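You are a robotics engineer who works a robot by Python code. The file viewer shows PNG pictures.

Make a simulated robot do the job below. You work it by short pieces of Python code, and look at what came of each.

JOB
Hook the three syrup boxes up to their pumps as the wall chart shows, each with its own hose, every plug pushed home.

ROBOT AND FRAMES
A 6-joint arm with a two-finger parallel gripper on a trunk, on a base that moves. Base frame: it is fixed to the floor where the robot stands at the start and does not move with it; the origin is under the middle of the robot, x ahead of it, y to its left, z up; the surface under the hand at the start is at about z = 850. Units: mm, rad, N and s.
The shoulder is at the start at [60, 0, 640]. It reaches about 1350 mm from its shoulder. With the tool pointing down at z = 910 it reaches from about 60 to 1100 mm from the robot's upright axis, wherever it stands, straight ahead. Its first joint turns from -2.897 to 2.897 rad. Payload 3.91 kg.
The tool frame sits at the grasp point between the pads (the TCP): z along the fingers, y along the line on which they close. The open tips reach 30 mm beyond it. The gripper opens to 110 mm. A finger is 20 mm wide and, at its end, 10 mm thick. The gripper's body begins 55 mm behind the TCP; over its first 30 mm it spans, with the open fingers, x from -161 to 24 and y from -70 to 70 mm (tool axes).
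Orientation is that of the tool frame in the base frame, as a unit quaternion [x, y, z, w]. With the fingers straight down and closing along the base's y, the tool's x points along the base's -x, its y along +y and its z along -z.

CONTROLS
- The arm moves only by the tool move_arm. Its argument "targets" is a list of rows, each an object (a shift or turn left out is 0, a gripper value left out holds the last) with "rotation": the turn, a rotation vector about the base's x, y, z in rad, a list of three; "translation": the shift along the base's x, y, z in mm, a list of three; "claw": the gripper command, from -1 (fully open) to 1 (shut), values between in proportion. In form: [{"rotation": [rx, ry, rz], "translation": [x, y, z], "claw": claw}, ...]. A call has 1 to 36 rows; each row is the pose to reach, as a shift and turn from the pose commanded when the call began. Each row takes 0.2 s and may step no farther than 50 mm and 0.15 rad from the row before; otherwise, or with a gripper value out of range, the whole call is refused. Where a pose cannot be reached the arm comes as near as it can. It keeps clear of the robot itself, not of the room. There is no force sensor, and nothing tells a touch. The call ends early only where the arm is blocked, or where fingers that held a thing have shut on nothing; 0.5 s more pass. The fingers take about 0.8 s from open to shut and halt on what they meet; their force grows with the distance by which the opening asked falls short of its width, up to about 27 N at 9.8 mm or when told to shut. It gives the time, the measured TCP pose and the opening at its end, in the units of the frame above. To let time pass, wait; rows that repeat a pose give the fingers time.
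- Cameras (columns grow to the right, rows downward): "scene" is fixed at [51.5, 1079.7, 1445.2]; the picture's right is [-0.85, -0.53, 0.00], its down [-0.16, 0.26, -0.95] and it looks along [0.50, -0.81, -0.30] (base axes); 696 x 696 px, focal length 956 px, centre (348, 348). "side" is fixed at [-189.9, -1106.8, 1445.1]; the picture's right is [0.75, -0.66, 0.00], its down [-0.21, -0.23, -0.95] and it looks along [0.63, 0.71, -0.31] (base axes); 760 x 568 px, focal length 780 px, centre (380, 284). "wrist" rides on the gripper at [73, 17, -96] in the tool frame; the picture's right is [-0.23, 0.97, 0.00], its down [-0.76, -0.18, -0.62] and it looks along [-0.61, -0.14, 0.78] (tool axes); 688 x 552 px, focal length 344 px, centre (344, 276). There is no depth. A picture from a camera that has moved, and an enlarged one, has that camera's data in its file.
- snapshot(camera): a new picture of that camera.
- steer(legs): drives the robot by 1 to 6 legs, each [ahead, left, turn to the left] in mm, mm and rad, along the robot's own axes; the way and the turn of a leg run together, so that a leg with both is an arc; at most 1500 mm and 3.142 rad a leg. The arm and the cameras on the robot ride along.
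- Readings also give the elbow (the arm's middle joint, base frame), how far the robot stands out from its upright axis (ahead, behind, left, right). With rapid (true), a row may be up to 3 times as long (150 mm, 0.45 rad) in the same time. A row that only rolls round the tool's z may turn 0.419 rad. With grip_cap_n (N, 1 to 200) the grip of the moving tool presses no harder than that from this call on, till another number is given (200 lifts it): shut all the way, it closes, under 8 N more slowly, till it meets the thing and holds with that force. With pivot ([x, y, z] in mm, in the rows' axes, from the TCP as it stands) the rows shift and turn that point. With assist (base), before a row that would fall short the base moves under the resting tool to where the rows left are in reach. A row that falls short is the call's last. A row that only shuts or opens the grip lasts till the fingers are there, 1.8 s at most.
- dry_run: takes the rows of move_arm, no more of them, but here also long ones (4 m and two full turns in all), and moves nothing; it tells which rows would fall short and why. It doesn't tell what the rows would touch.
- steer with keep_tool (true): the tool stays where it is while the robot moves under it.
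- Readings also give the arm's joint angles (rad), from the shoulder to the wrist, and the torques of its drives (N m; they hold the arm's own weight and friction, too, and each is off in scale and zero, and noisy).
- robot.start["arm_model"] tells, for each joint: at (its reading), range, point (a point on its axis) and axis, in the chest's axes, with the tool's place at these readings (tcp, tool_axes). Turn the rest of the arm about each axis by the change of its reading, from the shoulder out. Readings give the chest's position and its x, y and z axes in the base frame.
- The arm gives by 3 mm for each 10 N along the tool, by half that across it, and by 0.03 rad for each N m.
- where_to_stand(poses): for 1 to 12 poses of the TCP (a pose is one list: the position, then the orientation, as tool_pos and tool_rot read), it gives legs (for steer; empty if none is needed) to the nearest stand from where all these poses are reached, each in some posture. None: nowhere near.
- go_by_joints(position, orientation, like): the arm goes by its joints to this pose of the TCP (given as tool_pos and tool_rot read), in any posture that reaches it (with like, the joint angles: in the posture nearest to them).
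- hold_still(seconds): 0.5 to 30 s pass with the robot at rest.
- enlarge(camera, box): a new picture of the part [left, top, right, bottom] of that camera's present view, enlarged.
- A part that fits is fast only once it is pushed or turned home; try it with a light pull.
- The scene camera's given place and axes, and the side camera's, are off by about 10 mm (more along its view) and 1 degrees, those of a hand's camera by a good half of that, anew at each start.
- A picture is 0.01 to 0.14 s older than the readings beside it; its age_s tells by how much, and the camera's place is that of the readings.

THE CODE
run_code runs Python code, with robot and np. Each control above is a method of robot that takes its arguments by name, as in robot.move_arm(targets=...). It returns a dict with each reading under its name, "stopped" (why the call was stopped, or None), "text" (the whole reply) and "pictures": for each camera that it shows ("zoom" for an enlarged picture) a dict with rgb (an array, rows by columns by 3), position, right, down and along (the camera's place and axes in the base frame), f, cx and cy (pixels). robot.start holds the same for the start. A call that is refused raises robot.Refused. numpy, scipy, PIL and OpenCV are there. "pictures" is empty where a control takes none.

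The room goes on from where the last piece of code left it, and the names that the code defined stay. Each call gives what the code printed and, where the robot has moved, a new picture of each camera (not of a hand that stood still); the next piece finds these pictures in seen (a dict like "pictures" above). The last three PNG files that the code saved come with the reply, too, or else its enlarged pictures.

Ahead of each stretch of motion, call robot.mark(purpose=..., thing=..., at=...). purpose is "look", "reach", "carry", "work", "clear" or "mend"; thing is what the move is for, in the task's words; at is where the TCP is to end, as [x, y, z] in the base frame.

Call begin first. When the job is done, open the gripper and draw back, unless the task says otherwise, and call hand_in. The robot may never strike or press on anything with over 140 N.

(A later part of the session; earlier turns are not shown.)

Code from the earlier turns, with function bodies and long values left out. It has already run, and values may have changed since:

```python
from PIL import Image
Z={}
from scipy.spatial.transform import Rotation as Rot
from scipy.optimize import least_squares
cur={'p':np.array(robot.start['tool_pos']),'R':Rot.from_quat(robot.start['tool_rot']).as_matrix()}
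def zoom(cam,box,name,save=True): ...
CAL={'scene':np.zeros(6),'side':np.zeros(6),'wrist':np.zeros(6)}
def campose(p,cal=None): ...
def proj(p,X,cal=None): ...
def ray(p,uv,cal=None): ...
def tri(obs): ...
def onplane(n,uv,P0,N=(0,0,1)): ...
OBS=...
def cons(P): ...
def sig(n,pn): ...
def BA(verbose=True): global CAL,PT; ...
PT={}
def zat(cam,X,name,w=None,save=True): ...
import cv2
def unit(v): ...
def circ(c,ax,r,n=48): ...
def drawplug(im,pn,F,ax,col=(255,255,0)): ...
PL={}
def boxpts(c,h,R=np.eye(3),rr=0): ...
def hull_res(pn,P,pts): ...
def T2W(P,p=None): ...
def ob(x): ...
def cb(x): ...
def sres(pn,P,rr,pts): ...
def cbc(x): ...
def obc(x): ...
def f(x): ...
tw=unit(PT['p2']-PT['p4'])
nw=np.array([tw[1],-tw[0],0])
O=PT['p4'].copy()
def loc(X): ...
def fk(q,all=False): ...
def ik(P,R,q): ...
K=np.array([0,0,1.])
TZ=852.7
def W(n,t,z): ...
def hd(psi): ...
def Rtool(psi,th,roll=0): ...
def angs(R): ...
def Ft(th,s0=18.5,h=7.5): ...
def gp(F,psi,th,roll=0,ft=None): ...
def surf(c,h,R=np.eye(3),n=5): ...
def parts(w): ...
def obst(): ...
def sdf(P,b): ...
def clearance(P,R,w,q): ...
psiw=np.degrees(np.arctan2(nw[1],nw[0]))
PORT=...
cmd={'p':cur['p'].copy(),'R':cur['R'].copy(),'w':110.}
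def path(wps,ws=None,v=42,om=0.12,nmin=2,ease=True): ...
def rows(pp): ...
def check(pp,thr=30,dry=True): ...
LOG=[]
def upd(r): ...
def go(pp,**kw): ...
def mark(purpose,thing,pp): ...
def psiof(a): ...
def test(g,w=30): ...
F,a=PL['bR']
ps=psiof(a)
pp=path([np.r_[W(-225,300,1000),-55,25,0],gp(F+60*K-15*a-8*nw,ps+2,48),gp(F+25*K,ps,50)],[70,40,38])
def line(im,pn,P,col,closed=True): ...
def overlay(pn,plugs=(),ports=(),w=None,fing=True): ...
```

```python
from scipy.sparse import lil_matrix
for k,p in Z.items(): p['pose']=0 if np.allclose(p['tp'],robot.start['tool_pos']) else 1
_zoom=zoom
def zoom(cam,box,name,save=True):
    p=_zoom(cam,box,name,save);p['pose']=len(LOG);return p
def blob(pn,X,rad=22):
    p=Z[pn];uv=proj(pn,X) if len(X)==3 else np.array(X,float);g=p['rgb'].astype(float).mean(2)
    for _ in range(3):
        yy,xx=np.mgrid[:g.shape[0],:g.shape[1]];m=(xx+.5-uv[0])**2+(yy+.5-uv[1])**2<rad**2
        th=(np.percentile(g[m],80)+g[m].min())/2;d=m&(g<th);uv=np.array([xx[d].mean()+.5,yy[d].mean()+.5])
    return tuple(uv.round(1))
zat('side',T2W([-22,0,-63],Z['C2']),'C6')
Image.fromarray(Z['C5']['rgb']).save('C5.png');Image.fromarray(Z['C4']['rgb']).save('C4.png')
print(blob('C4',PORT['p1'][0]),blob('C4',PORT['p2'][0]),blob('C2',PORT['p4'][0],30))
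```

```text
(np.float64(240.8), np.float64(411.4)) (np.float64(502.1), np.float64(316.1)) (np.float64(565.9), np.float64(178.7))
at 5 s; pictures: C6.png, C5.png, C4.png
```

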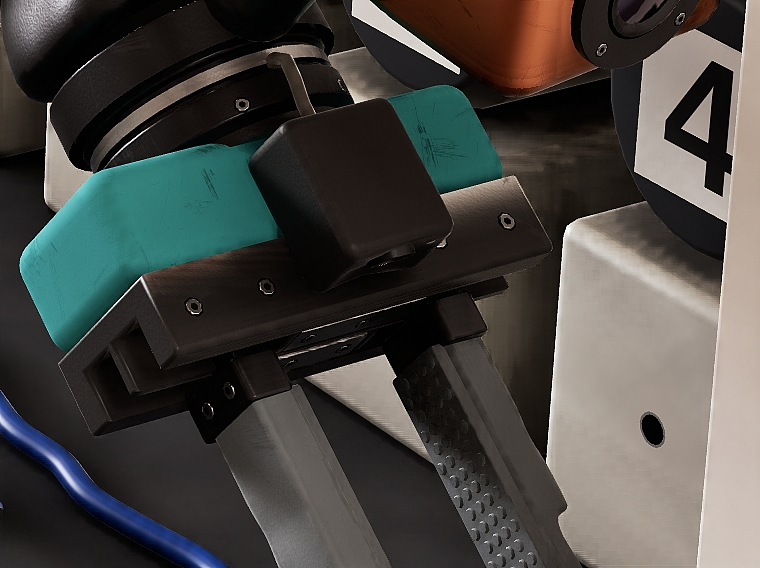

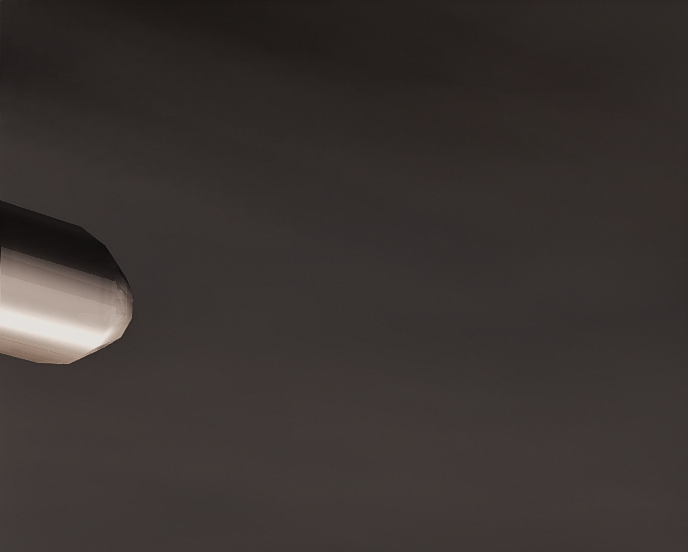

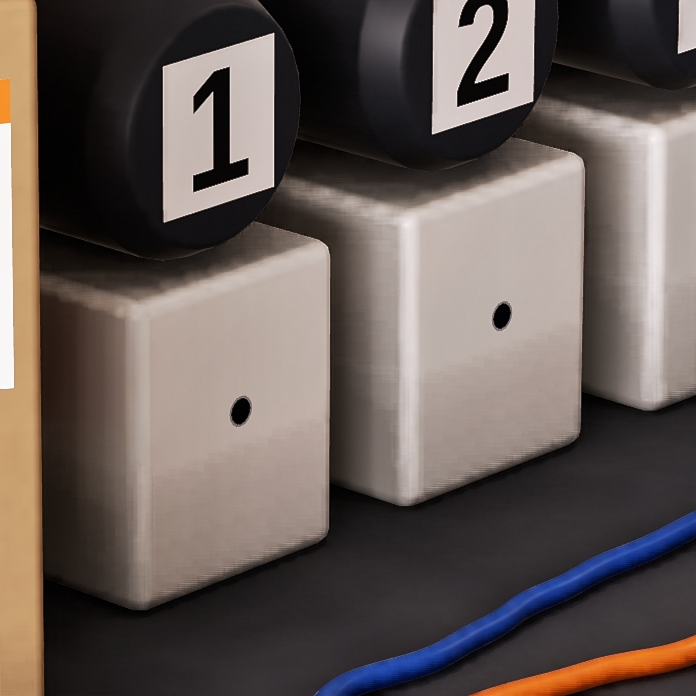

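```python
OBS['T_s2']+=[('C1',(157,334))];OBS['T_s3']+=[('C1',(302,367))];OBS['T_s4']+=[('C1',(364,381))]
OBS['T_m4']=[('C2',(107,55)),('C6',(194,306))];OBS['T_m3']=[('C2',(180,35)),('C6',(266.5,286.5))];OBS['T_m1']=[('C6',(506.5,220.5))]
for i in '134': PT['T_m'+i]=PT['T_s'+i]*[-1,1,1]
OBS['p1']=[('C4',(240.8,411.4)),('i',(115.5,247.5)),('h',(504,520))];OBS['p2']+=[('C4',(502.1,316.1))];OBS['p4']+=[('C2',(565.9,178.7))]
OBS['gRtip']+=[('C5',(118,312))]
OBS['bRfer']=[('C3',(321,89)),('C1',(327,521)),('C2',(350,484))]
_cons=cons
def cons(P):
    r=_cons(P)
    for i in '1234':
        if 'T_m'+i in P: r+=list((P['T_m'+i]-P['T_s'+i]*[-1,1,1])/.15)
    r+=list((P['p1']-2*P['p2']+P['p3'])/.2)+list((P['p2']-2*P['p3']+P['p4'])/.2)
    return r
_sig=sig
def sig(n,pn):
    if pn=='C5': return 10
    if 'fer' in n: return 2.5
    return _sig(n,pn)
PE={}
def BA(show=()):
    global CAL,PT,PE
    names=list(OBS);poses=sorted({Z[pn]['pose'] for n in names for pn,_ in OBS[n] if n.startswith('T_') or Z[pn]['cam']=='wrist'})
    x0=[CAL['scene'],CAL['side'],CAL['wrist']]
    for n in names:
        if n in PT: X=PT[n]
        else:
            X=tri(OBS[n])
            if n.startswith('T_'):
                p=Z[OBS[n][0][0]]; X=p['tR'].T@(X-p['tp'])
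        x0.append(X)
    x0=np.concatenate(x0+[PE.get(k,np.zeros(6)) for k in poses]);o=18+3*len(names)
    def un(x): return {'scene':x[:6],'side':x[6:12],'wrist':x[12:18]},{n:x[18+3*i:21+3*i] for i,n in enumerate(names)},{k:x[o+6*i:o+6*i+6] for i,k in enumerate(poses)}
    def res(x,det=False):
        cal,P,E=un(x);r=[];D={};cp={}
        for n in names:
            for pn,uv in OBS[n]:
                p=Z[pn];X=P[n];T=n.startswith('T_');wr=p['cam']=='wrist'
                if T: X=p['tp']+p['tR']@X
                if T!=wr:
                    e=E[p['pose']];d=X-p['tp'];dx=e[:3]+np.array([e[4]*d[2]-e[5]*d[1],e[5]*d[0]-e[3]*d[2],e[3]*d[1]-e[4]*d[0]]);X=X+dx if T else X-dx
                if pn not in cp: cp[pn]=campose(p,cal)
                C,R=cp[pn];Y=(X-C)@R
                e=np.array([p['cx']+p['f']*Y[0]/Y[2]-uv[0],p['cy']+p['f']*Y[1]/Y[2]-uv[1]])
                r+=list(e/sig(n,pn))
                if det: D.setdefault(n,[]).append((pn,e.round(1).tolist()))
        for c in cal:
            s=[10,10,15,.0175,.0175,.0175] if c!='wrist' else [5,5,7,.01,.01,.01]
            r+=list(cal[c]/s)
        for k in poses: r+=list(E[k]/[.4,.4,.4,.002,.002,.002])
        r+=cons(P)
        return D if det else np.array(r)
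    s=least_squares(res,x0,x_scale='jac',max_nfev=12)
    CAL,PT,PE=un(s.x)
    print('cost',s.cost)
    for c in CAL: print(c,CAL[c][:3],np.degrees(CAL[c][3:]))
    for k in PE: print('pose',k,PE[k][:3],np.degrees(PE[k][3:]))
    D=res(s.x,True)
    for n in names:
        if n in show or max(max(abs(e[0]),abs(e[1])) for _,e in D[n])>2.5: print(n,PT[n],D[n])
BA(['p1','p4','lime','tonic','bRtip','gLtip','tFRB','T_s1'])
```

```text
cost 17.68368559165245
scene [4.15 2.71 5.15] [ 0.76 -1.21  0.79]
side [ 5.86  4.26 -5.22] [0.78 0.27 0.05]
wrist [-0.74 -6.78 -2.7 ] [ 0.07 -0.12 -0.19]
pose 0 [ 0.07 -0.06 -0.36] [0.02 0.03 0.02]
pose 1 [-0.07  0.08  0.37] [0.02 0.03 0.  ]
T_s1 [ 23.02  45.73 -63.87] [('k', [0.3, 0.5]), ('o', [-0.2, -0.0]), ('s', [0.2, 0.0])]
lime [859.6  305.76 899.86] [('a', [0.1, 0.6]), ('o', [0.3, 0.1]), ('u', [0.0, -0.2])]
tonic [801.66 137.47 899.75] [('e', [0.2, -0.2]), ('g', [-0.0, -0.7])]
p4 [ 702.21 -542.12  898.89] [('b', [0.1, 0.1]), ('c', [0.3, -0.1]), ('C2', [0.0, -0.9])]
tFRB [785.55  70.18 851.2 ] [('e', [0.4, 1.8]), ('h', [-0.6, -0.7]), ('g', [0.6, -0.5]), ('s', [-0.5, 0.9])]
pBRT [ 860.93 -184.17 1058.31] [('h', [0.1, -2.7]), ('e', [0.7, -0.2])]
gLtip [725.14 420.72 860.25] [('a', [0.0, 0.3]), ('u', [0.2, 0.3])]
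gRtip [ 536.67 -491.77  859.22] [('b', [-0.2, 0.3]), ('c', [2.5, 0.6]), ('C5', [-2.6, 2.4])]
bRtip [ 591.42 -619.61  859.2 ] [('b', [0.3, -0.3]), ('c', [0.1, -0.5])]
p1 [ 779.4  -220.97  899.04] [('C4', [-0.1, 0.2]), ('i', [0.2, -0.1]), ('h', [-0.1, 0.4])]
at 5 s; pictures: none, as the robot has not moved
```

```python
PLUG=[(28.5,1.7,26.5,3.1),(26.5,3.1,0,3.1),(0,9.5,-6,9.5),(-6,8,-28,8),(-28,5.3,-38,5.3)]
def refresh():
    global tw,nw,O,psiw,TZ
    tw=PT['p1']-PT['p4'];tw[2]=0;tw=unit(tw);nw=np.array([tw[1],-tw[0],0]);O=PT['p4']*[1,1,0];psiw=psiof(nw)
    for n in ['p1','p2','p3','p4']: PORT[n]=(PT[n],psiw)
    PORT['lime']=(PT['lime'],psiof(PT['lLbl']-PT['lLbr'])-90);PORT['tonic']=(PT['tonic'],psiof(PT['tLbl']-PT['tLbr'])-90)
    PORT['peach']=(PT.get('peach',onplane('e',(394.5,406),PT['tonic'][2]-.1)),-46.5)
    TZ=PT['bRtip'][2]-9.3
refresh();print(PORT,TZ)
def plugfrom(pn,t,f,r,z):
    t,f,r=[onplane(pn,q,z) for q in (t,f,r)];a=unit(t-r);return ((t-28.5*a+f+r+38*a)/3,a)
for n,q in dict(gL=[(364,551),(491,490),(651,412)],oL=[(130,438),(258,381),(420,311)],bL=[(30,359),(158,305),(318,239)]).items(): PL[n]=plugfrom('A1',*q,PT[n+'tip'][2])
for n,q in dict(gR=[(228,388),(184,354),(124,308)],oR=[(205,248),(166,221),(111,181)],bR=[(613,481),(557,440),(486,390)]).items(): PL[n]=plugfrom('c',*q,PT[n+'tip'][2])
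print(PL['bR'],PT['bRtip'],PT['bRfer'],psiof(PT['bRtip']-PT['bRfer']))
for pn in ['C1','C2','C3']: overlay(pn,[PL['bR']],['p4'])
```

```text
{'lime': (array([859.6 , 305.76, 899.86]), np.float64(-15.307855917619932)), 'tonic': (array([801.66, 137.47, 899.75]), np.float64(-14.37780415985172)), 'peach': (array([800.43, -20.23, 899.65]), -46.5), 'p1': (array([ 779.4 , -220.97,  899.04]), np.float64(-13.515409678045623)), 'p2': (array([ 753.68, -328.02,  898.98]), np.float64(-13.515409678045623)), 'p3': (array([ 727.96, -435.06,  898.94]), np.float64(-13.515409678045623)), 'p4': (array([ 702.21, -542.12,  898.89]), np.float64(-13.515409678045623))} 849.9011076421157
(array([ 597.48, -591.71,  859.2 ]), array([-0.22, -0.98,  0.  ])) [ 591.42 -619.61  859.2 ] [ 606.83 -552.98  858.  ] -103.0201992539794
at 5 s; pictures: ov_C1.png, ov_C2.png, ov_C3.png
```

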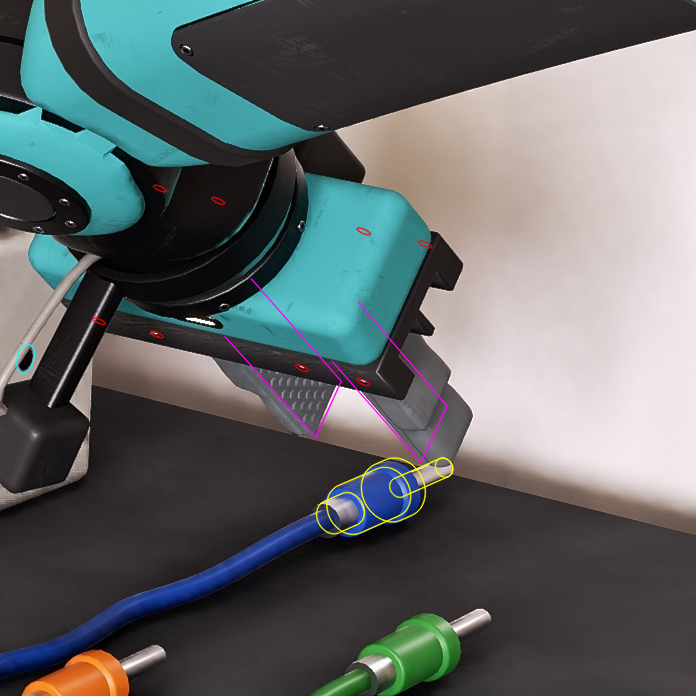

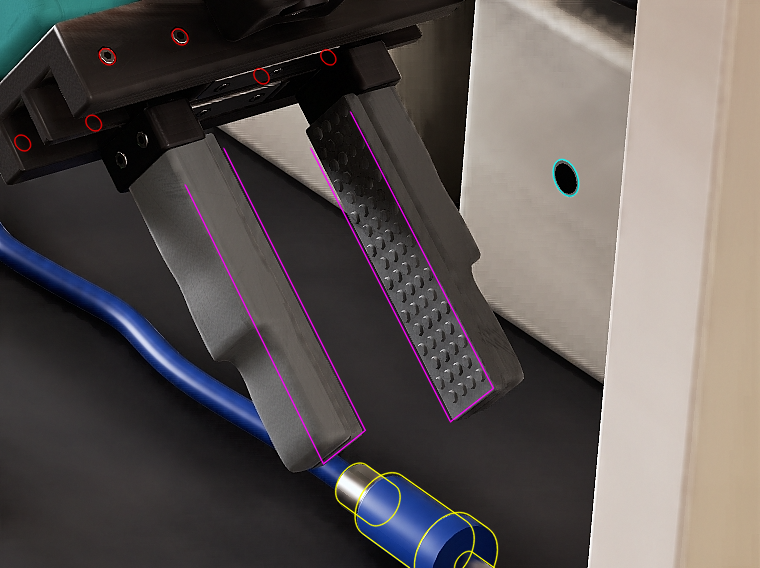

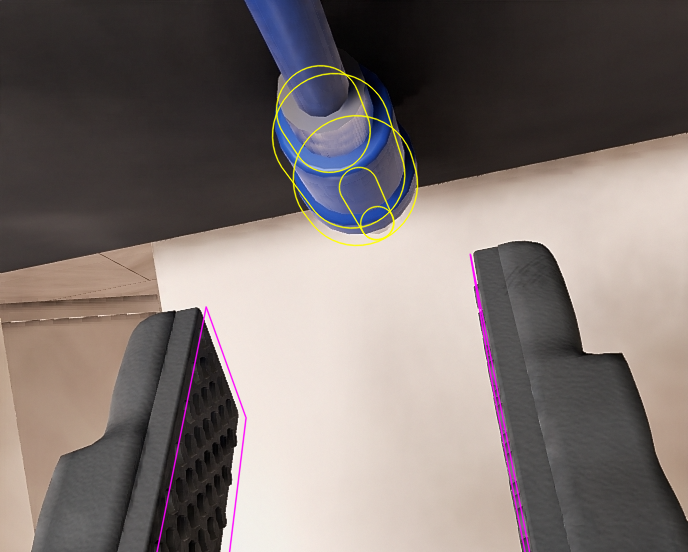

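```python
def comp(g,k=1.0): g=np.array(g,float);g[:3]-=k*(cur['p']-cmd['p']);return g
F,a=PL['bR'];F=F.copy();F[2]=859
pp=path([comp(gp(F,-102.7,50))],nmin=3);pp.append((pp[-1][0],pp[-1][1],0.))
check(pp,dry=False)
mark('reach','blue hose plug (pump end)',pp)
r=go(pp)
zat('scene',F,'D1');zat('side',F,'D2');zoom('wrist',[230,130,460,314],'D3')
for pn in ['D1','D2','D3']: overlay(pn,[PL['bR']],['p4'])
```

```text
4 rows; q end [ 0.61  0.25  0.    1.76 -1.    1.01  1.7 ] max dq [0.   0.01 0.   0.01 0.01 0.01 0.02]
[(('fing', 'table'), np.float64(2.8), 2), (('cam', 'table'), np.float64(24.7), 2)]
t 6.8 stopped None pos [ 605.4 -555.7  880.1] err [-0.5   0.1   0.41] ang [-102.35   49.83   -0.17] cmd [-102.7   50.    -0. ] w 14.8 tau [ -0.28 -36.5    1.24 -20.3   -1.06   0.18   0.03]
at 7 s; pictures: scene, wrist, side, ov_D1.png, ov_D2.png, ov_D3.png
```

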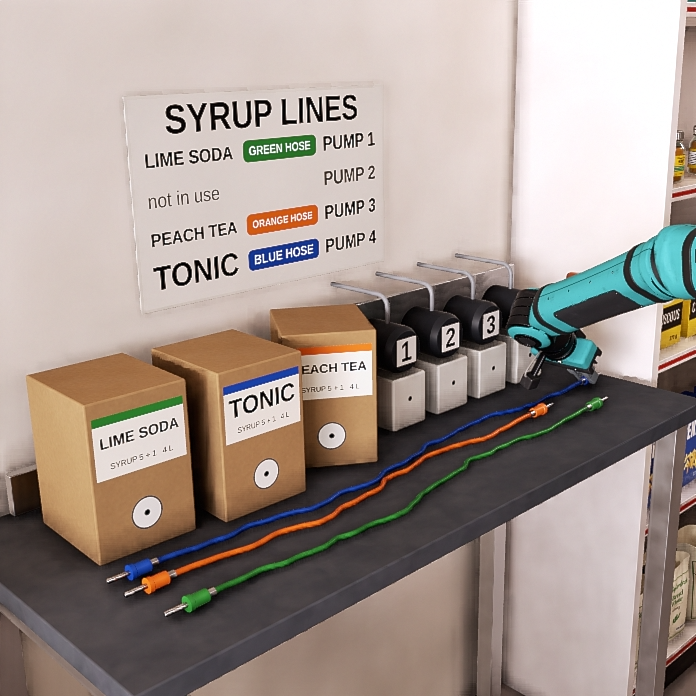

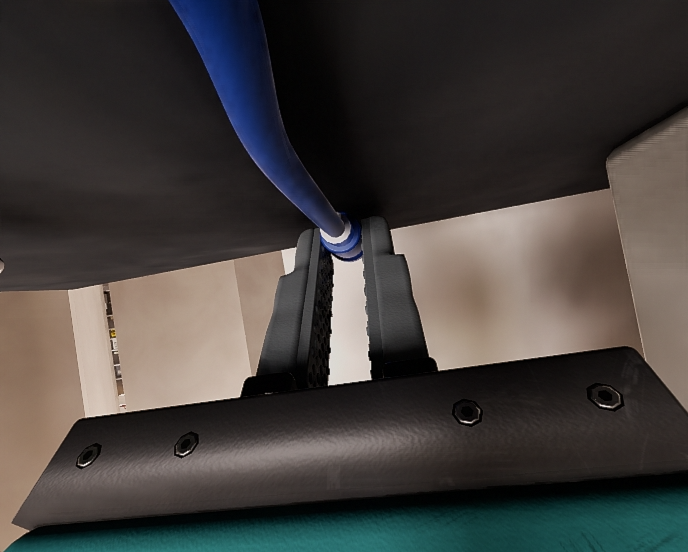

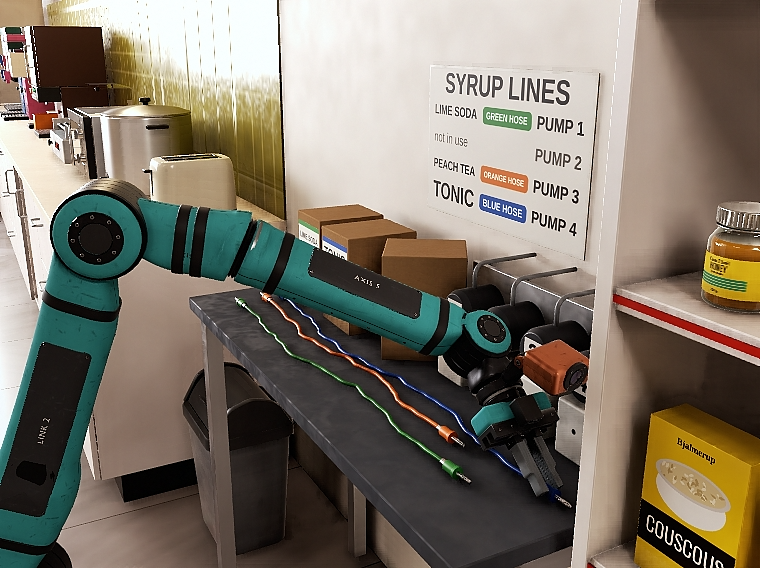

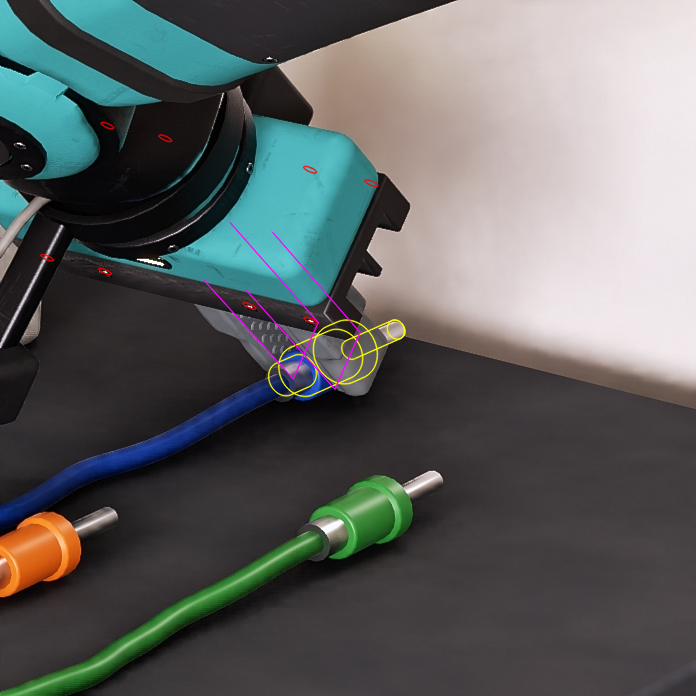

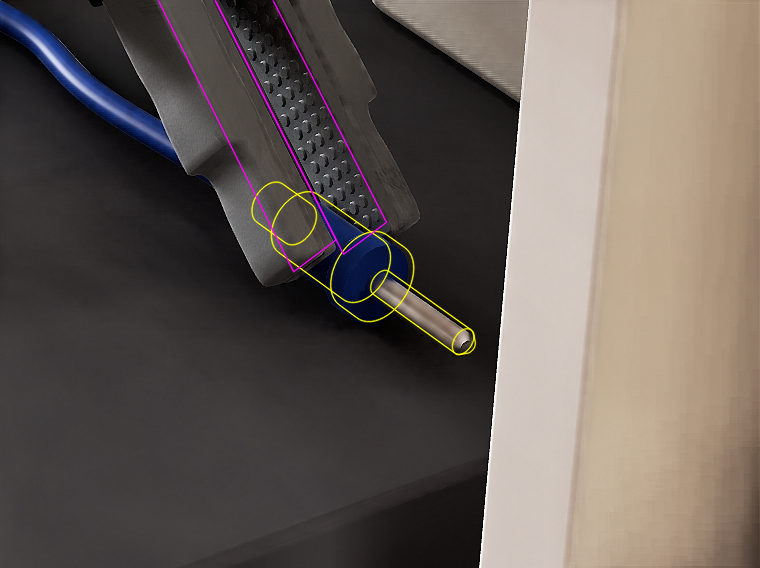

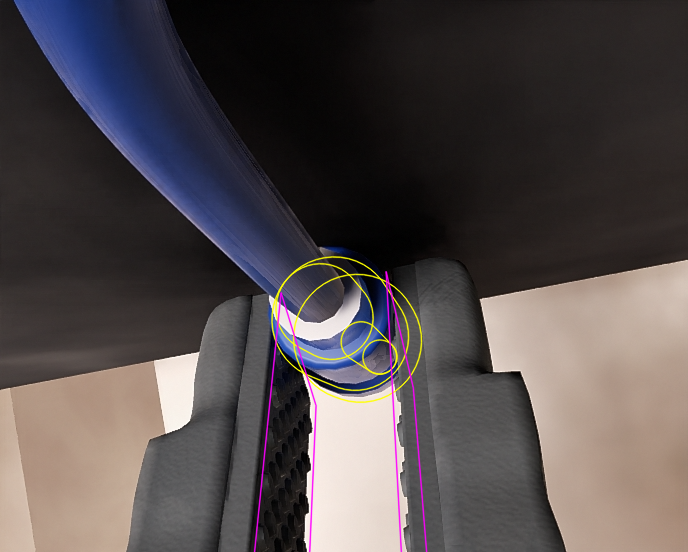

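```python
ft=cur['R'].T@(np.r_[PL['bR'][0][:2],858.6]-cur['p']);print(ft,Ft(50));ft[1]=0
P4,ps=PORT['p4'];a4=hd(ps)
F0=cur['p']+cur['R']@ft
pp=path([gp(F0+28*K+5*tw,-98,50,0,ft),gp(W(-68,-25,901),-52,50,0,ft),gp(P4-40*a4,ps,50,0,ft)])
check(pp,dry=False)
mark('carry','blue hose plug to pump 4',pp)
r=go(pp)
def held(): return (cur['p']+cur['R']@ft,cur['R']@at)
at=Rtool(0,50).T@[1,0,0]
def look3(tag,port,X=None):
    X=held()[0]+10*held()[1] if X is None else X
    zat('scene',X,tag+'1',save=False);zat('side',X,tag+'2',save=False);zoom('wrist',[265,175,425,303],tag+'3',False)
    for i in '123': overlay(tag+i,[held()],[port],fing=False)
look3('E','p4')
```

```text
[-7.36  0.03 42.05] [-7.64  0.   39.35]
15 rows; q end [ 0.87  0.12  0.    1.85  0.91  0.61 -1.25] max dq [0.03 0.04 0.   0.03 0.39 0.1  0.46]
[(('fing', 'table'), np.float64(21.3), 0)]
t 10.4 stopped None pos [ 627.5 -523.7  922.3] err [0.1  0.44 2.02] ang [-13.62  50.27   0.17] cmd [-13.52  50.     0.  ] w 14.8 tau [  0.72 -30.72   1.06 -21.65   0.66  -0.27  -0.06]
at 12 s; pictures: scene, wrist, side, ov_E1.png, ov_E2.png, ov_E3.png
```

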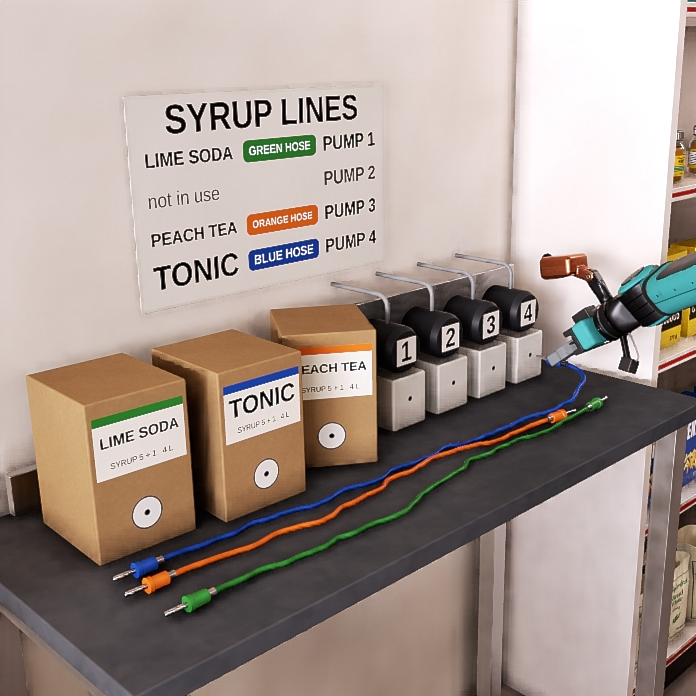

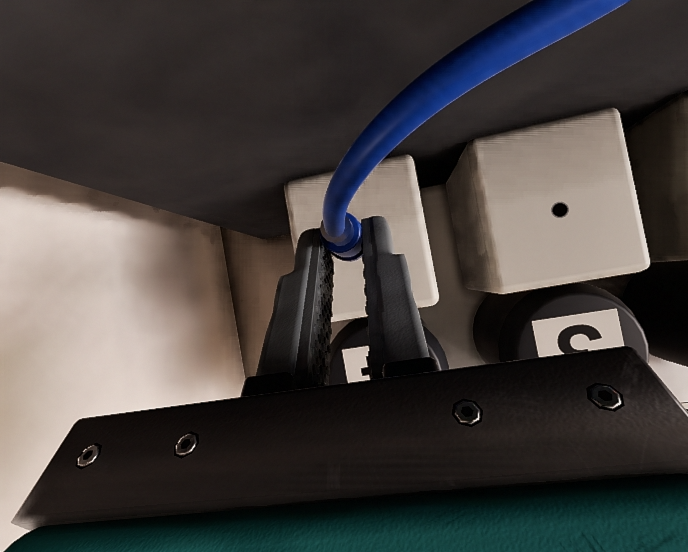

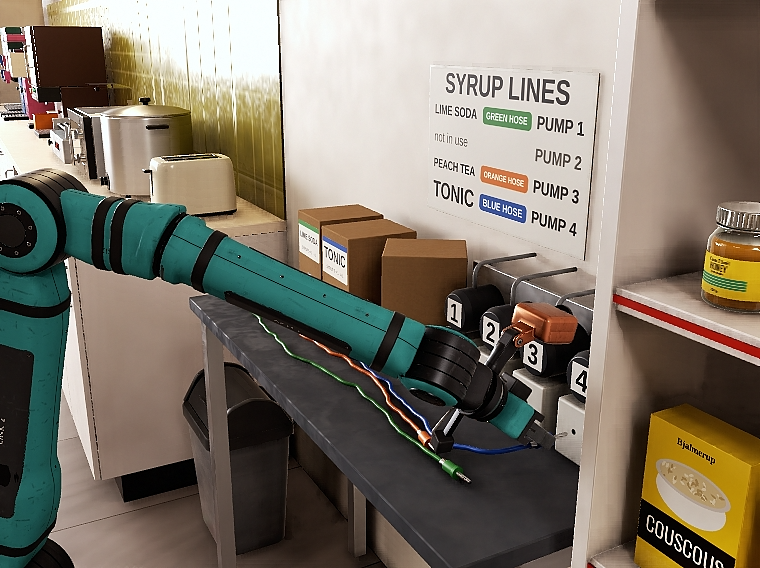

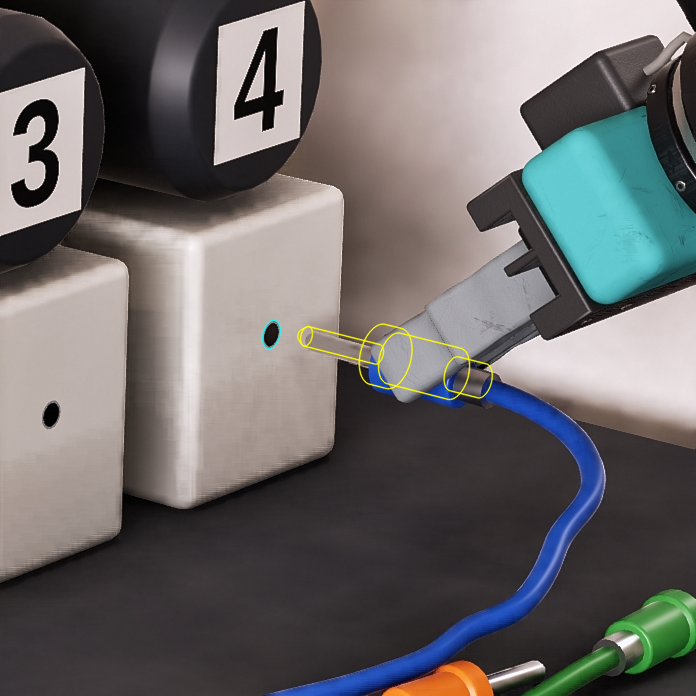

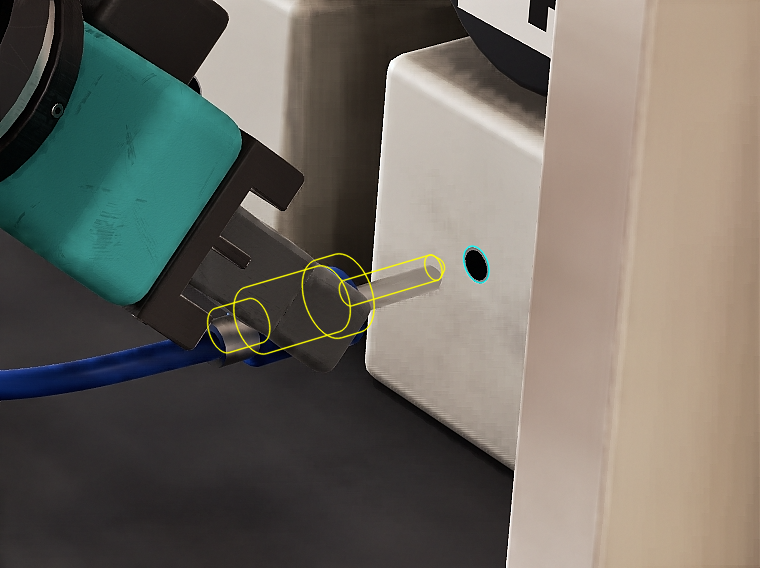

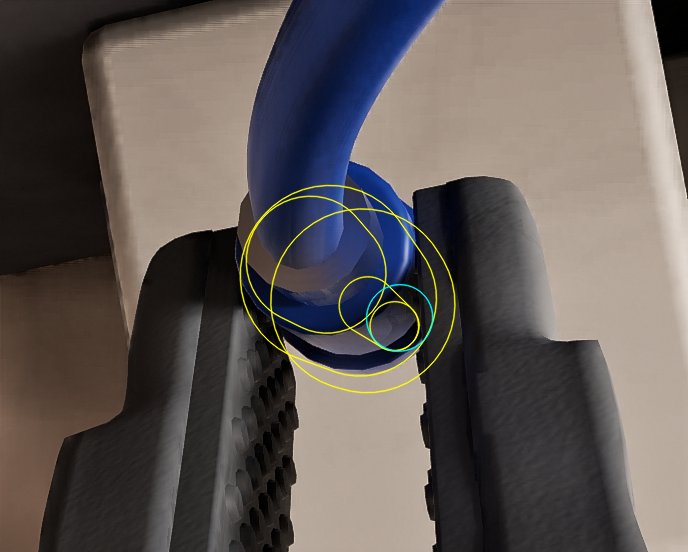

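```python
def crop(pn,uv,half=(130,87),k=3,name=None,gam=0.8):
    p=Z[pn];H,Wd=p['rgb'].shape[:2];l=int(np.clip(uv[0]-half[0],0,Wd-2*half[0]));t=int(np.clip(uv[1]-half[1],0,H-2*half[1]))
    im=cv2.resize(p['rgb'][t:t+2*half[1],l:l+2*half[0]],None,fx=k,fy=k,interpolation=cv2.INTER_CUBIC)
    im=(255*(im/255.)**gam).astype(np.uint8)
    q=dict(p);q.update(rgb=im,f=p['f']*k,cx=(p['cx']-l)*k,cy=(p['cy']-t)*k);name=name or pn+'c';Z[name]=q;Image.fromarray(im).save(name+'.png');return name
crop('E1',(380,360));crop('E2',(345,310),(150,87));crop('E3',(340,270),(150,130),2)
```

```text
at 12 s; pictures: E1c.png, E2c.png, E3c.png
```

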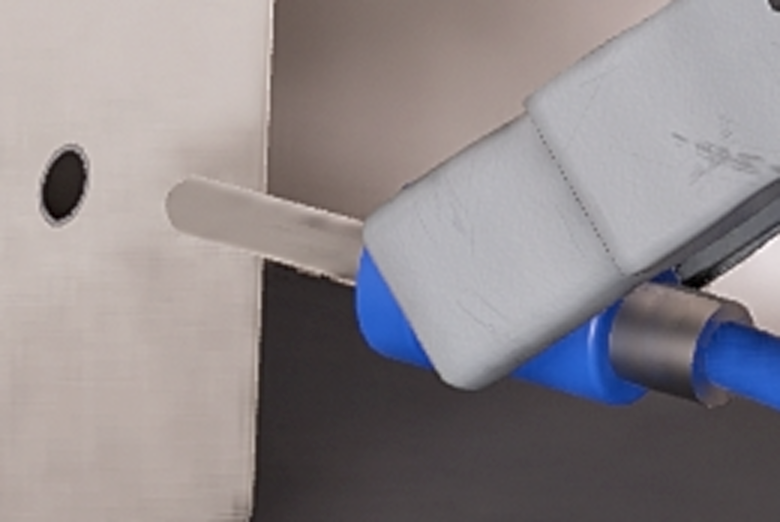

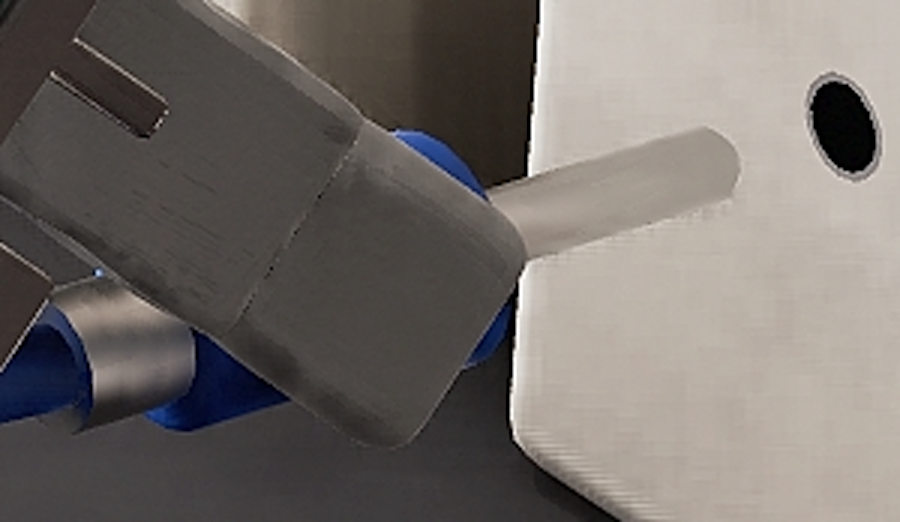

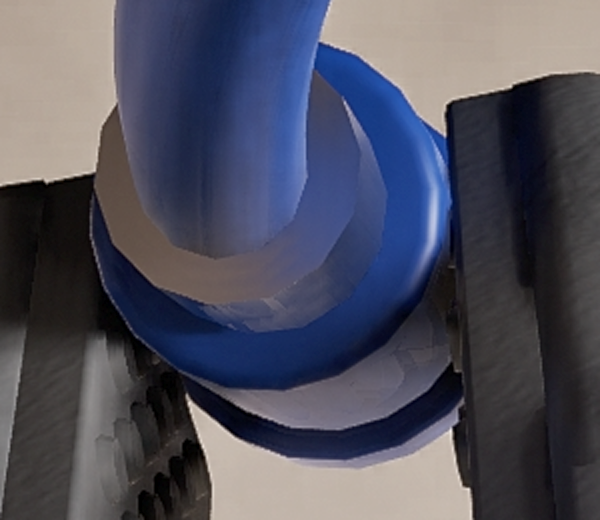

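```python
PARTS=dict(pin=[(28.5,1.7),(26.8,3.1),(0,3.1)],fl=[(0,9.4),(-6,9.4)],bo=[(-6,7.8),(-27,7.8),(-28,6.8)],fe=[(-28,5.3),(-38,5.3)],fr=[(-38,5.3)],ff=[(0,9.4)])
tt=np.linspace(0,2*np.pi,1440);DD=np.stack([np.cos(tt),np.sin(tt)])
def axis(psi,el): return hd(psi)*np.cos(np.radians(el))+K*np.sin(np.radians(el))
def fitplug(S,F,a,prior=None):
    def res(x):
        F=x[:3];a=axis(x[3],x[4]);r=[]
        for pn,D in S.items():
            C,R=campose(Z[pn]);sc=((F-C)@R[:,2])/Z[pn]['f']
            for k,pts in D.items():
                if isinstance(k,str):
                    uv=proj(pn,np.vstack([circ(F+s*a,a,rr) for s,rr in PARTS[k]]));r+=list((np.array(pts)@DD-(uv@DD).max(0)).max(1)*sc/.2)
                else: r+=list((proj(pn,F+k*a)-pts)*sc/.3)
        if prior: r+=list(prior(F,a))
        return np.array(r)
    s=least_squares(res,np.r_[F,psiof(a),np.degrees(np.arcsin(a[2]))]);x=s.x
    print('fit',x,'sd',np.sqrt(np.diag(np.linalg.pinv(s.jac.T@s.jac))),'rms',np.sqrt(np.mean(s.fun**2)).round(2),'max',np.abs(s.fun).max().round(1))
    return x[:3],axis(x[3],x[4])
def rel(F,a,port):
    P,ps=PORT[port];R=Rot.from_euler('z',ps,degrees=True).as_matrix()
    print('vs',port,'tip (fwd,left,up)',(F+28.5*a-P)@R,'flange',(F-P)@R,'yaw',round(psiof(a)-ps,2),'elev',np.degrees(np.arcsin(a[2])).round(2),'| in tool',cur['R'].T@(F-cur['p']),np.round(cur['R'].T@a,4).tolist())
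S={'E1c':dict(pin=[(195,177),(270,195),(360,218),(182,233),(260,257),(350,283),(165,203)],fl=[(357,310),(375,350),(420,366)],bo=[(520,379),(600,402)],fe=[(690,287),(735,303),(650,389),(705,405)]),
'E2c':dict(pin=[(490,189),(600,156),(700,126),(530,260),(630,230),(725,199),(740,165)],fl=[(410,129),(460,160),(490,355)],bo=[(190,430),(285,403)],fe=[(85,430),(145,412),(60,287),(100,275)])}
Fm,am=fitplug(S,*held());rel(Fm,am,'p4')
S['E3c']=dict(fr=[(96,175),(115,240),(215,303),(320,265),(361,180),(345,100)],bo=[(320,42),(400,90),(91,220)],fl=[(350,467),(430,442),(230,432)])
F2,a2=fitplug(S,*held());rel(F2,a2,'p4')
zat('wrist',PORT['p3'][0],'E4',save=False);print(blob('E4',PORT['p3'][0],90),proj('E4',PORT['p3'][0]))
```

```text
fit [ 660.94 -532.79  899.03  -14.36    1.31] sd [0.11 0.08 0.05 0.17 0.1 ] rms 1.14 max 2.8
vs p4 tip (fwd,left,up) [-13.82  -0.99   0.79] flange [-42.31  -0.57   0.14] yaw -0.84 elev 1.31 | in tool [-4.24 -1.03 41.51] [-0.6566, -0.0129, 0.7542]
fit [ 660.99 -532.54  899.03  -15.23    1.21] sd [0.1  0.07 0.04 0.13 0.1 ] rms 1.68 max 3.3
vs p4 tip (fwd,left,up) [-13.84  -1.16   0.74] flange [-42.32  -0.31   0.14] yaw -1.71 elev 1.21 | in tool [-4.24 -0.77 41.5 ] [-0.655, -0.028, 0.7551]
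Traceback (most recent call last):
  File "code24", line 27, in <module>
    zat('wrist',PORT['p3'][0],'E4',save=False);print(blob('E4',PORT['p3'][0],90),proj('E4',PORT['p3'][0]))
    ~~~^^^^^^^^^^^^^^^^^^^^^^^^^^^^^^^^^^^^^^^
  File "code9", line 3, in zat
    base=Z[cam+'0'] if cam!='wrist' else Z['wnow']
                                         ~^^^^^^^^
KeyError: 'wnow'
at 12 s; pictures: none, as the robot has not moved
```

```python
def wnow():
    p=dict(robot.snapshot(camera='wrist')['pictures']['wrist']);p.update(cam='wrist',tp=cur['p'].copy(),tR=cur['R'].copy(),pose=len(LOG));Z['wnow']=p
wnow();zat('wrist',PORT['p3'][0],'E4',save=False);print(blob('E4',PORT['p3'][0],90),proj('E4',PORT['p3'][0]))
def sethold(F,a):
    global ft,at
    ft=cur['R'].T@(F-cur['p']);at=cur['R'].T@a
def aim(port,s,off=(0,0,0)):
    P,ps=PORT[port];F,a=held();e=angs(cmd['R']);R0=cmd['R']
    dR=Rot.align_vectors([hd(ps)],[a])[0].as_matrix();R=dR@R0
    Fc=cmd['p']+R0@ft
    return np.r_[Fc+(P+s*hd(ps)+np.array(off)-F)-R@ft,angs(R)]
sethold(Fm,unit(am*2+a2))
pp=path([aim('p4',-30.5)],nmin=3)
mark('carry','blue hose plug to pump 4',pp)
r=go(pp);rel(*held(),'p4')
look3('F','p4');crop('F1',(350,350));crop('F2',(350,310),(150,87))
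```

```text
(np.float64(347.4), np.float64(275.7)) [343.15 275.34]
t 14.7 stopped None pos [ 638.9 -527.9  920.9] err [-0.46 -0.78 -0.  ] ang [-12.39  48.83   0.2 ] cmd [-12.38  48.72   0.01] w 14.8 tau [  0.75 -32.35   1.1  -22.     0.63  -0.35  -0.05]
vs p4 tip (fwd,left,up) [-2.33 -1.2  -2.21] flange [-30.83  -1.25  -2.13] yaw 0.1 elev -0.17 | in tool [-4.24 -1.03 41.51] [-0.6561, -0.0179, 0.7545]
at 17 s; pictures: scene, wrist, side, ov_F3.png, F1c.png, F2c.png
```

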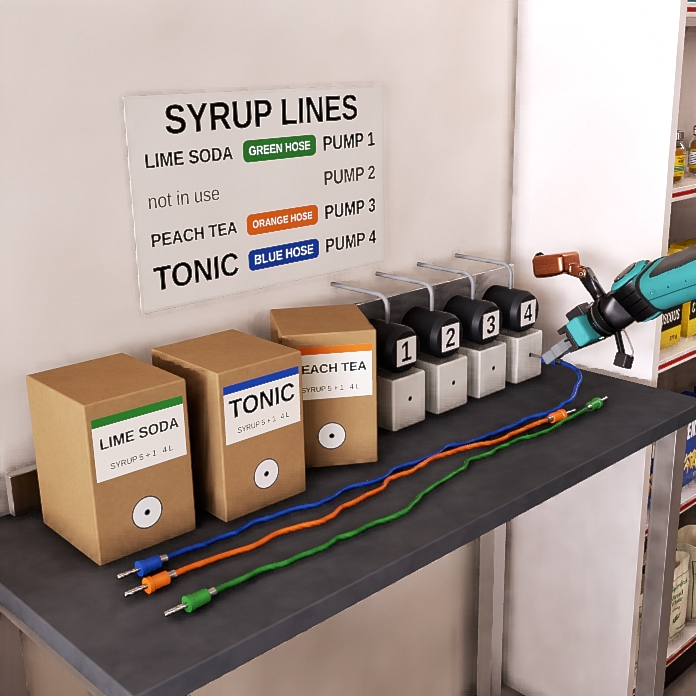

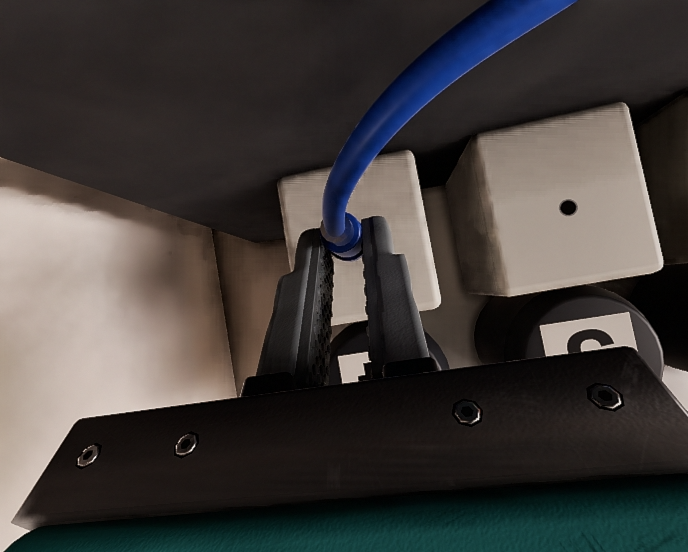

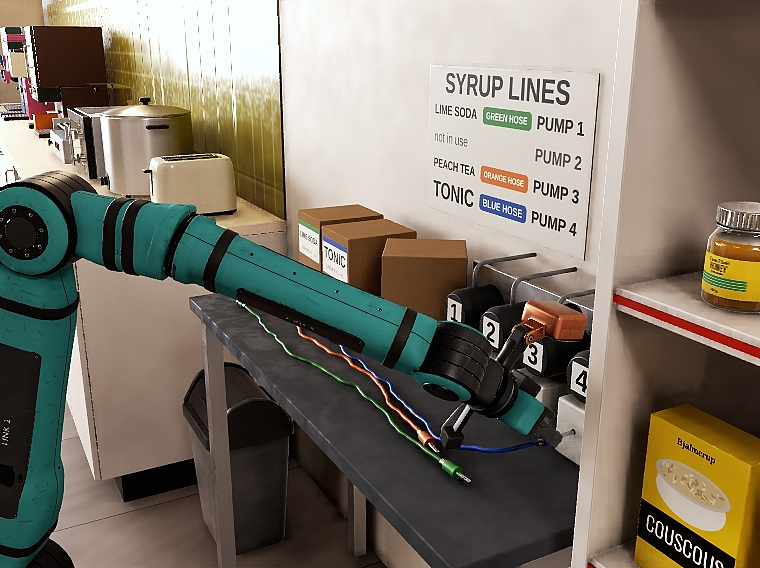

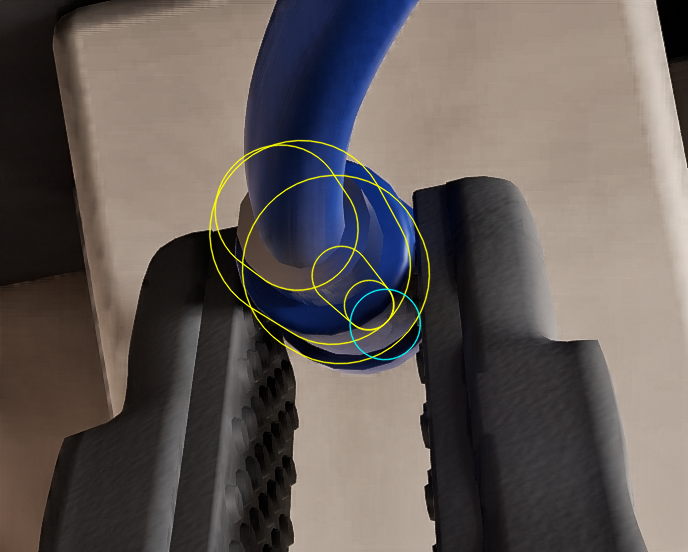

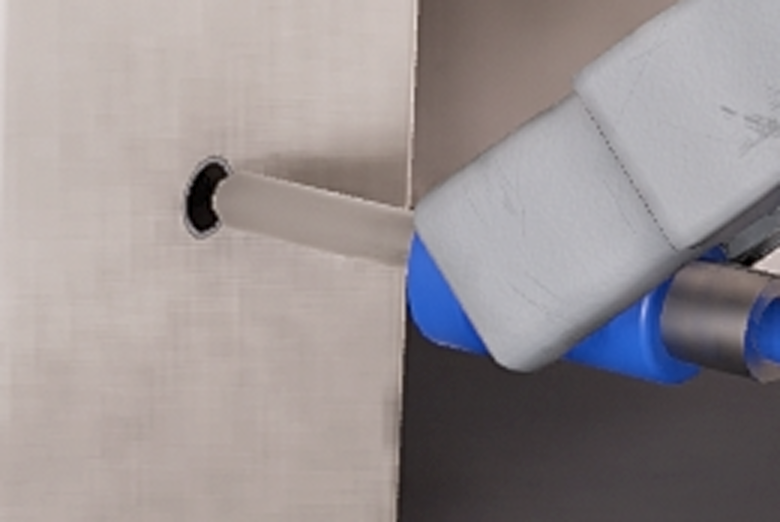

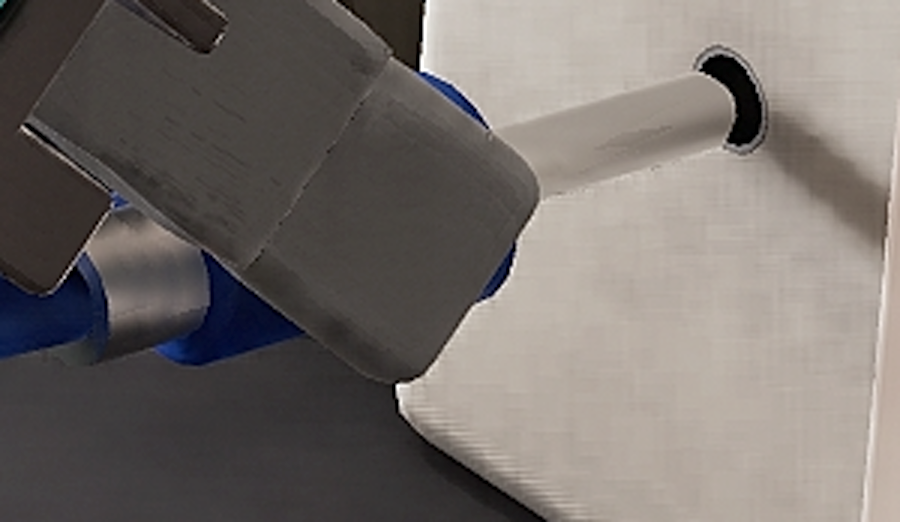

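```python
S={'F1c':dict(pin=[(240,171),(320,188),(410,210),(228,228),(320,250),(402,267),(213,199)],fl=[(407,290),(428,333),(480,352)],bo=[(570,362),(660,382)],fe=[(695,261),(770,277),(700,367),(755,379)]),
'F2c':dict(pin=[(495,130),(600,98),(698,71),(545,200),(640,172),(722,146),(735,110)],fl=[(425,73),(470,100),(500,288)],bo=[(200,365),(300,339)],fe=[(100,362),(150,348),(115,212)])}
Fm,am=fitplug(S,*held());rel(Fm,am,'p4')
print('in cmd frame',cmd['R'].T@(Fm-cmd['p']))
Fw,aw=fitplug({'E3c':dict(fr=[(96,175),(115,240),(215,303),(320,265),(361,180),(345,100)],bo=[(320,42),(400,90),(91,220)],fl=[(350,467),(430,442),(230,432)])},F2,a2,lambda F,a:[(F-F2)@a2/.5])
print(Z['E3']['tR'].T@(Fw-Z['E3']['tp']),Z['E3']['tR'].T@aw*100)
print(LOG[-1]['text'],LOG[-1]['pictures'].keys())
```

```text
fit [ 672.35 -535.92  899.06  -13.22    0.16] sd [0.1  0.08 0.05 0.17 0.1 ] rms 1.18 max 3.3
vs p4 tip (fwd,left,up) [-1.99 -0.8   0.26] flange [-30.49  -0.95   0.18] yaw 0.29 elev 0.16 | in tool [-6.2  -0.73 40.26] [-0.6604, -0.0145, 0.7508]
in cmd frame [-6.08 -1.52 40.04]
fit [ 660.51 -531.73  899.19  -14.67    0.93] sd [0.42 0.29 0.14 0.42 0.27] rms 0.86 max 1.4
[-3.94 -0.1  40.89] [-65.15  -1.83  75.85]
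clock: 14.7
tool_pos: [638.9, -527.9, 920.9]
tool_rot: [0.099, 0.905, -0.043, 0.411]
width: 14.8
joint angles: [0.859, 0.136, 0.0, 1.819, 0.869, 0.635, -1.215]
joint torques: [0.75, -32.35, 1.1, -22.0, 0.63, -0.35, -0.05]
elbow: [141.4, -96.5, 1220.2]
joints allow a turn about the tool's z of: [4.189, -1.745]
robot x, y, heading: [-3.4, 1.8, 0.001]
stands out: [695.0, 305.0, 305.0, 577.0]
chest position: [62.6, -1.3, 640.0]
chest axes: [[1.0, 0.0, -0.0028], [0.0, 1.0, 0.0021], [0.0028, -0.0021, 1.0]] dict_keys([])
at 17 s; pictures: none, as the robot has not moved
```

```python
def sethold(F,a):
    global ft,at
    ft=cmd['R'].T@(F-cmd['p']);at=cmd['R'].T@a
def held(): return (cmd['p']+cmd['R']@ft,cmd['R']@at)
def along(port,ss,off=(0,0,0),w=None):
    out=[]
    for s in ss:
        g=aim(port,s,off);out.append((g[:3],Rtool(*g[3:]),cmd['w'] if w is None else w))
    return out
def force(t0):
    p,R,J=fk(cur['q'],True);idx=[0,1,3,4,5];p=p+R@ft
    M=np.array([np.cross(J[i][1],p-J[i][0])/1000 for i in idx]);f=np.linalg.lstsq(M,(cur['tau']-t0)[idx],rcond=None)[0]
    return f@Rot.from_euler('z',angs(cmd['R'])[0],degrees=True).as_matrix()
sethold(Fm,am);t0=cur['tau'].copy()
pp=along('p4',[-29.5,-27,-23,-18,-13,-8,-4,-1,1,2.5])
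mark('work','blue hose plug into pump 4',pp)
r=go(pp);print('force',force(t0))
look3('G','p4',PORT['p4'][0]-15*a4);crop('G1',(350,350));crop('G2',(370,290),(150,87))
```

```text
t 20.1 stopped None pos [ 668.6 -534.4  921.7] err [-3.16 -0.64  0.88] ang [-12.49  48.24  -0.07] cmd [-12.68  48.56   0.02] w 14.8 tau [ -3.48 -33.45   1.18 -23.31   1.34  -0.51  -0.13]
force [4.01 3.48 1.61]
at 20 s; pictures: scene, wrist, side, ov_G3.png, G1c.png, G2c.png
```

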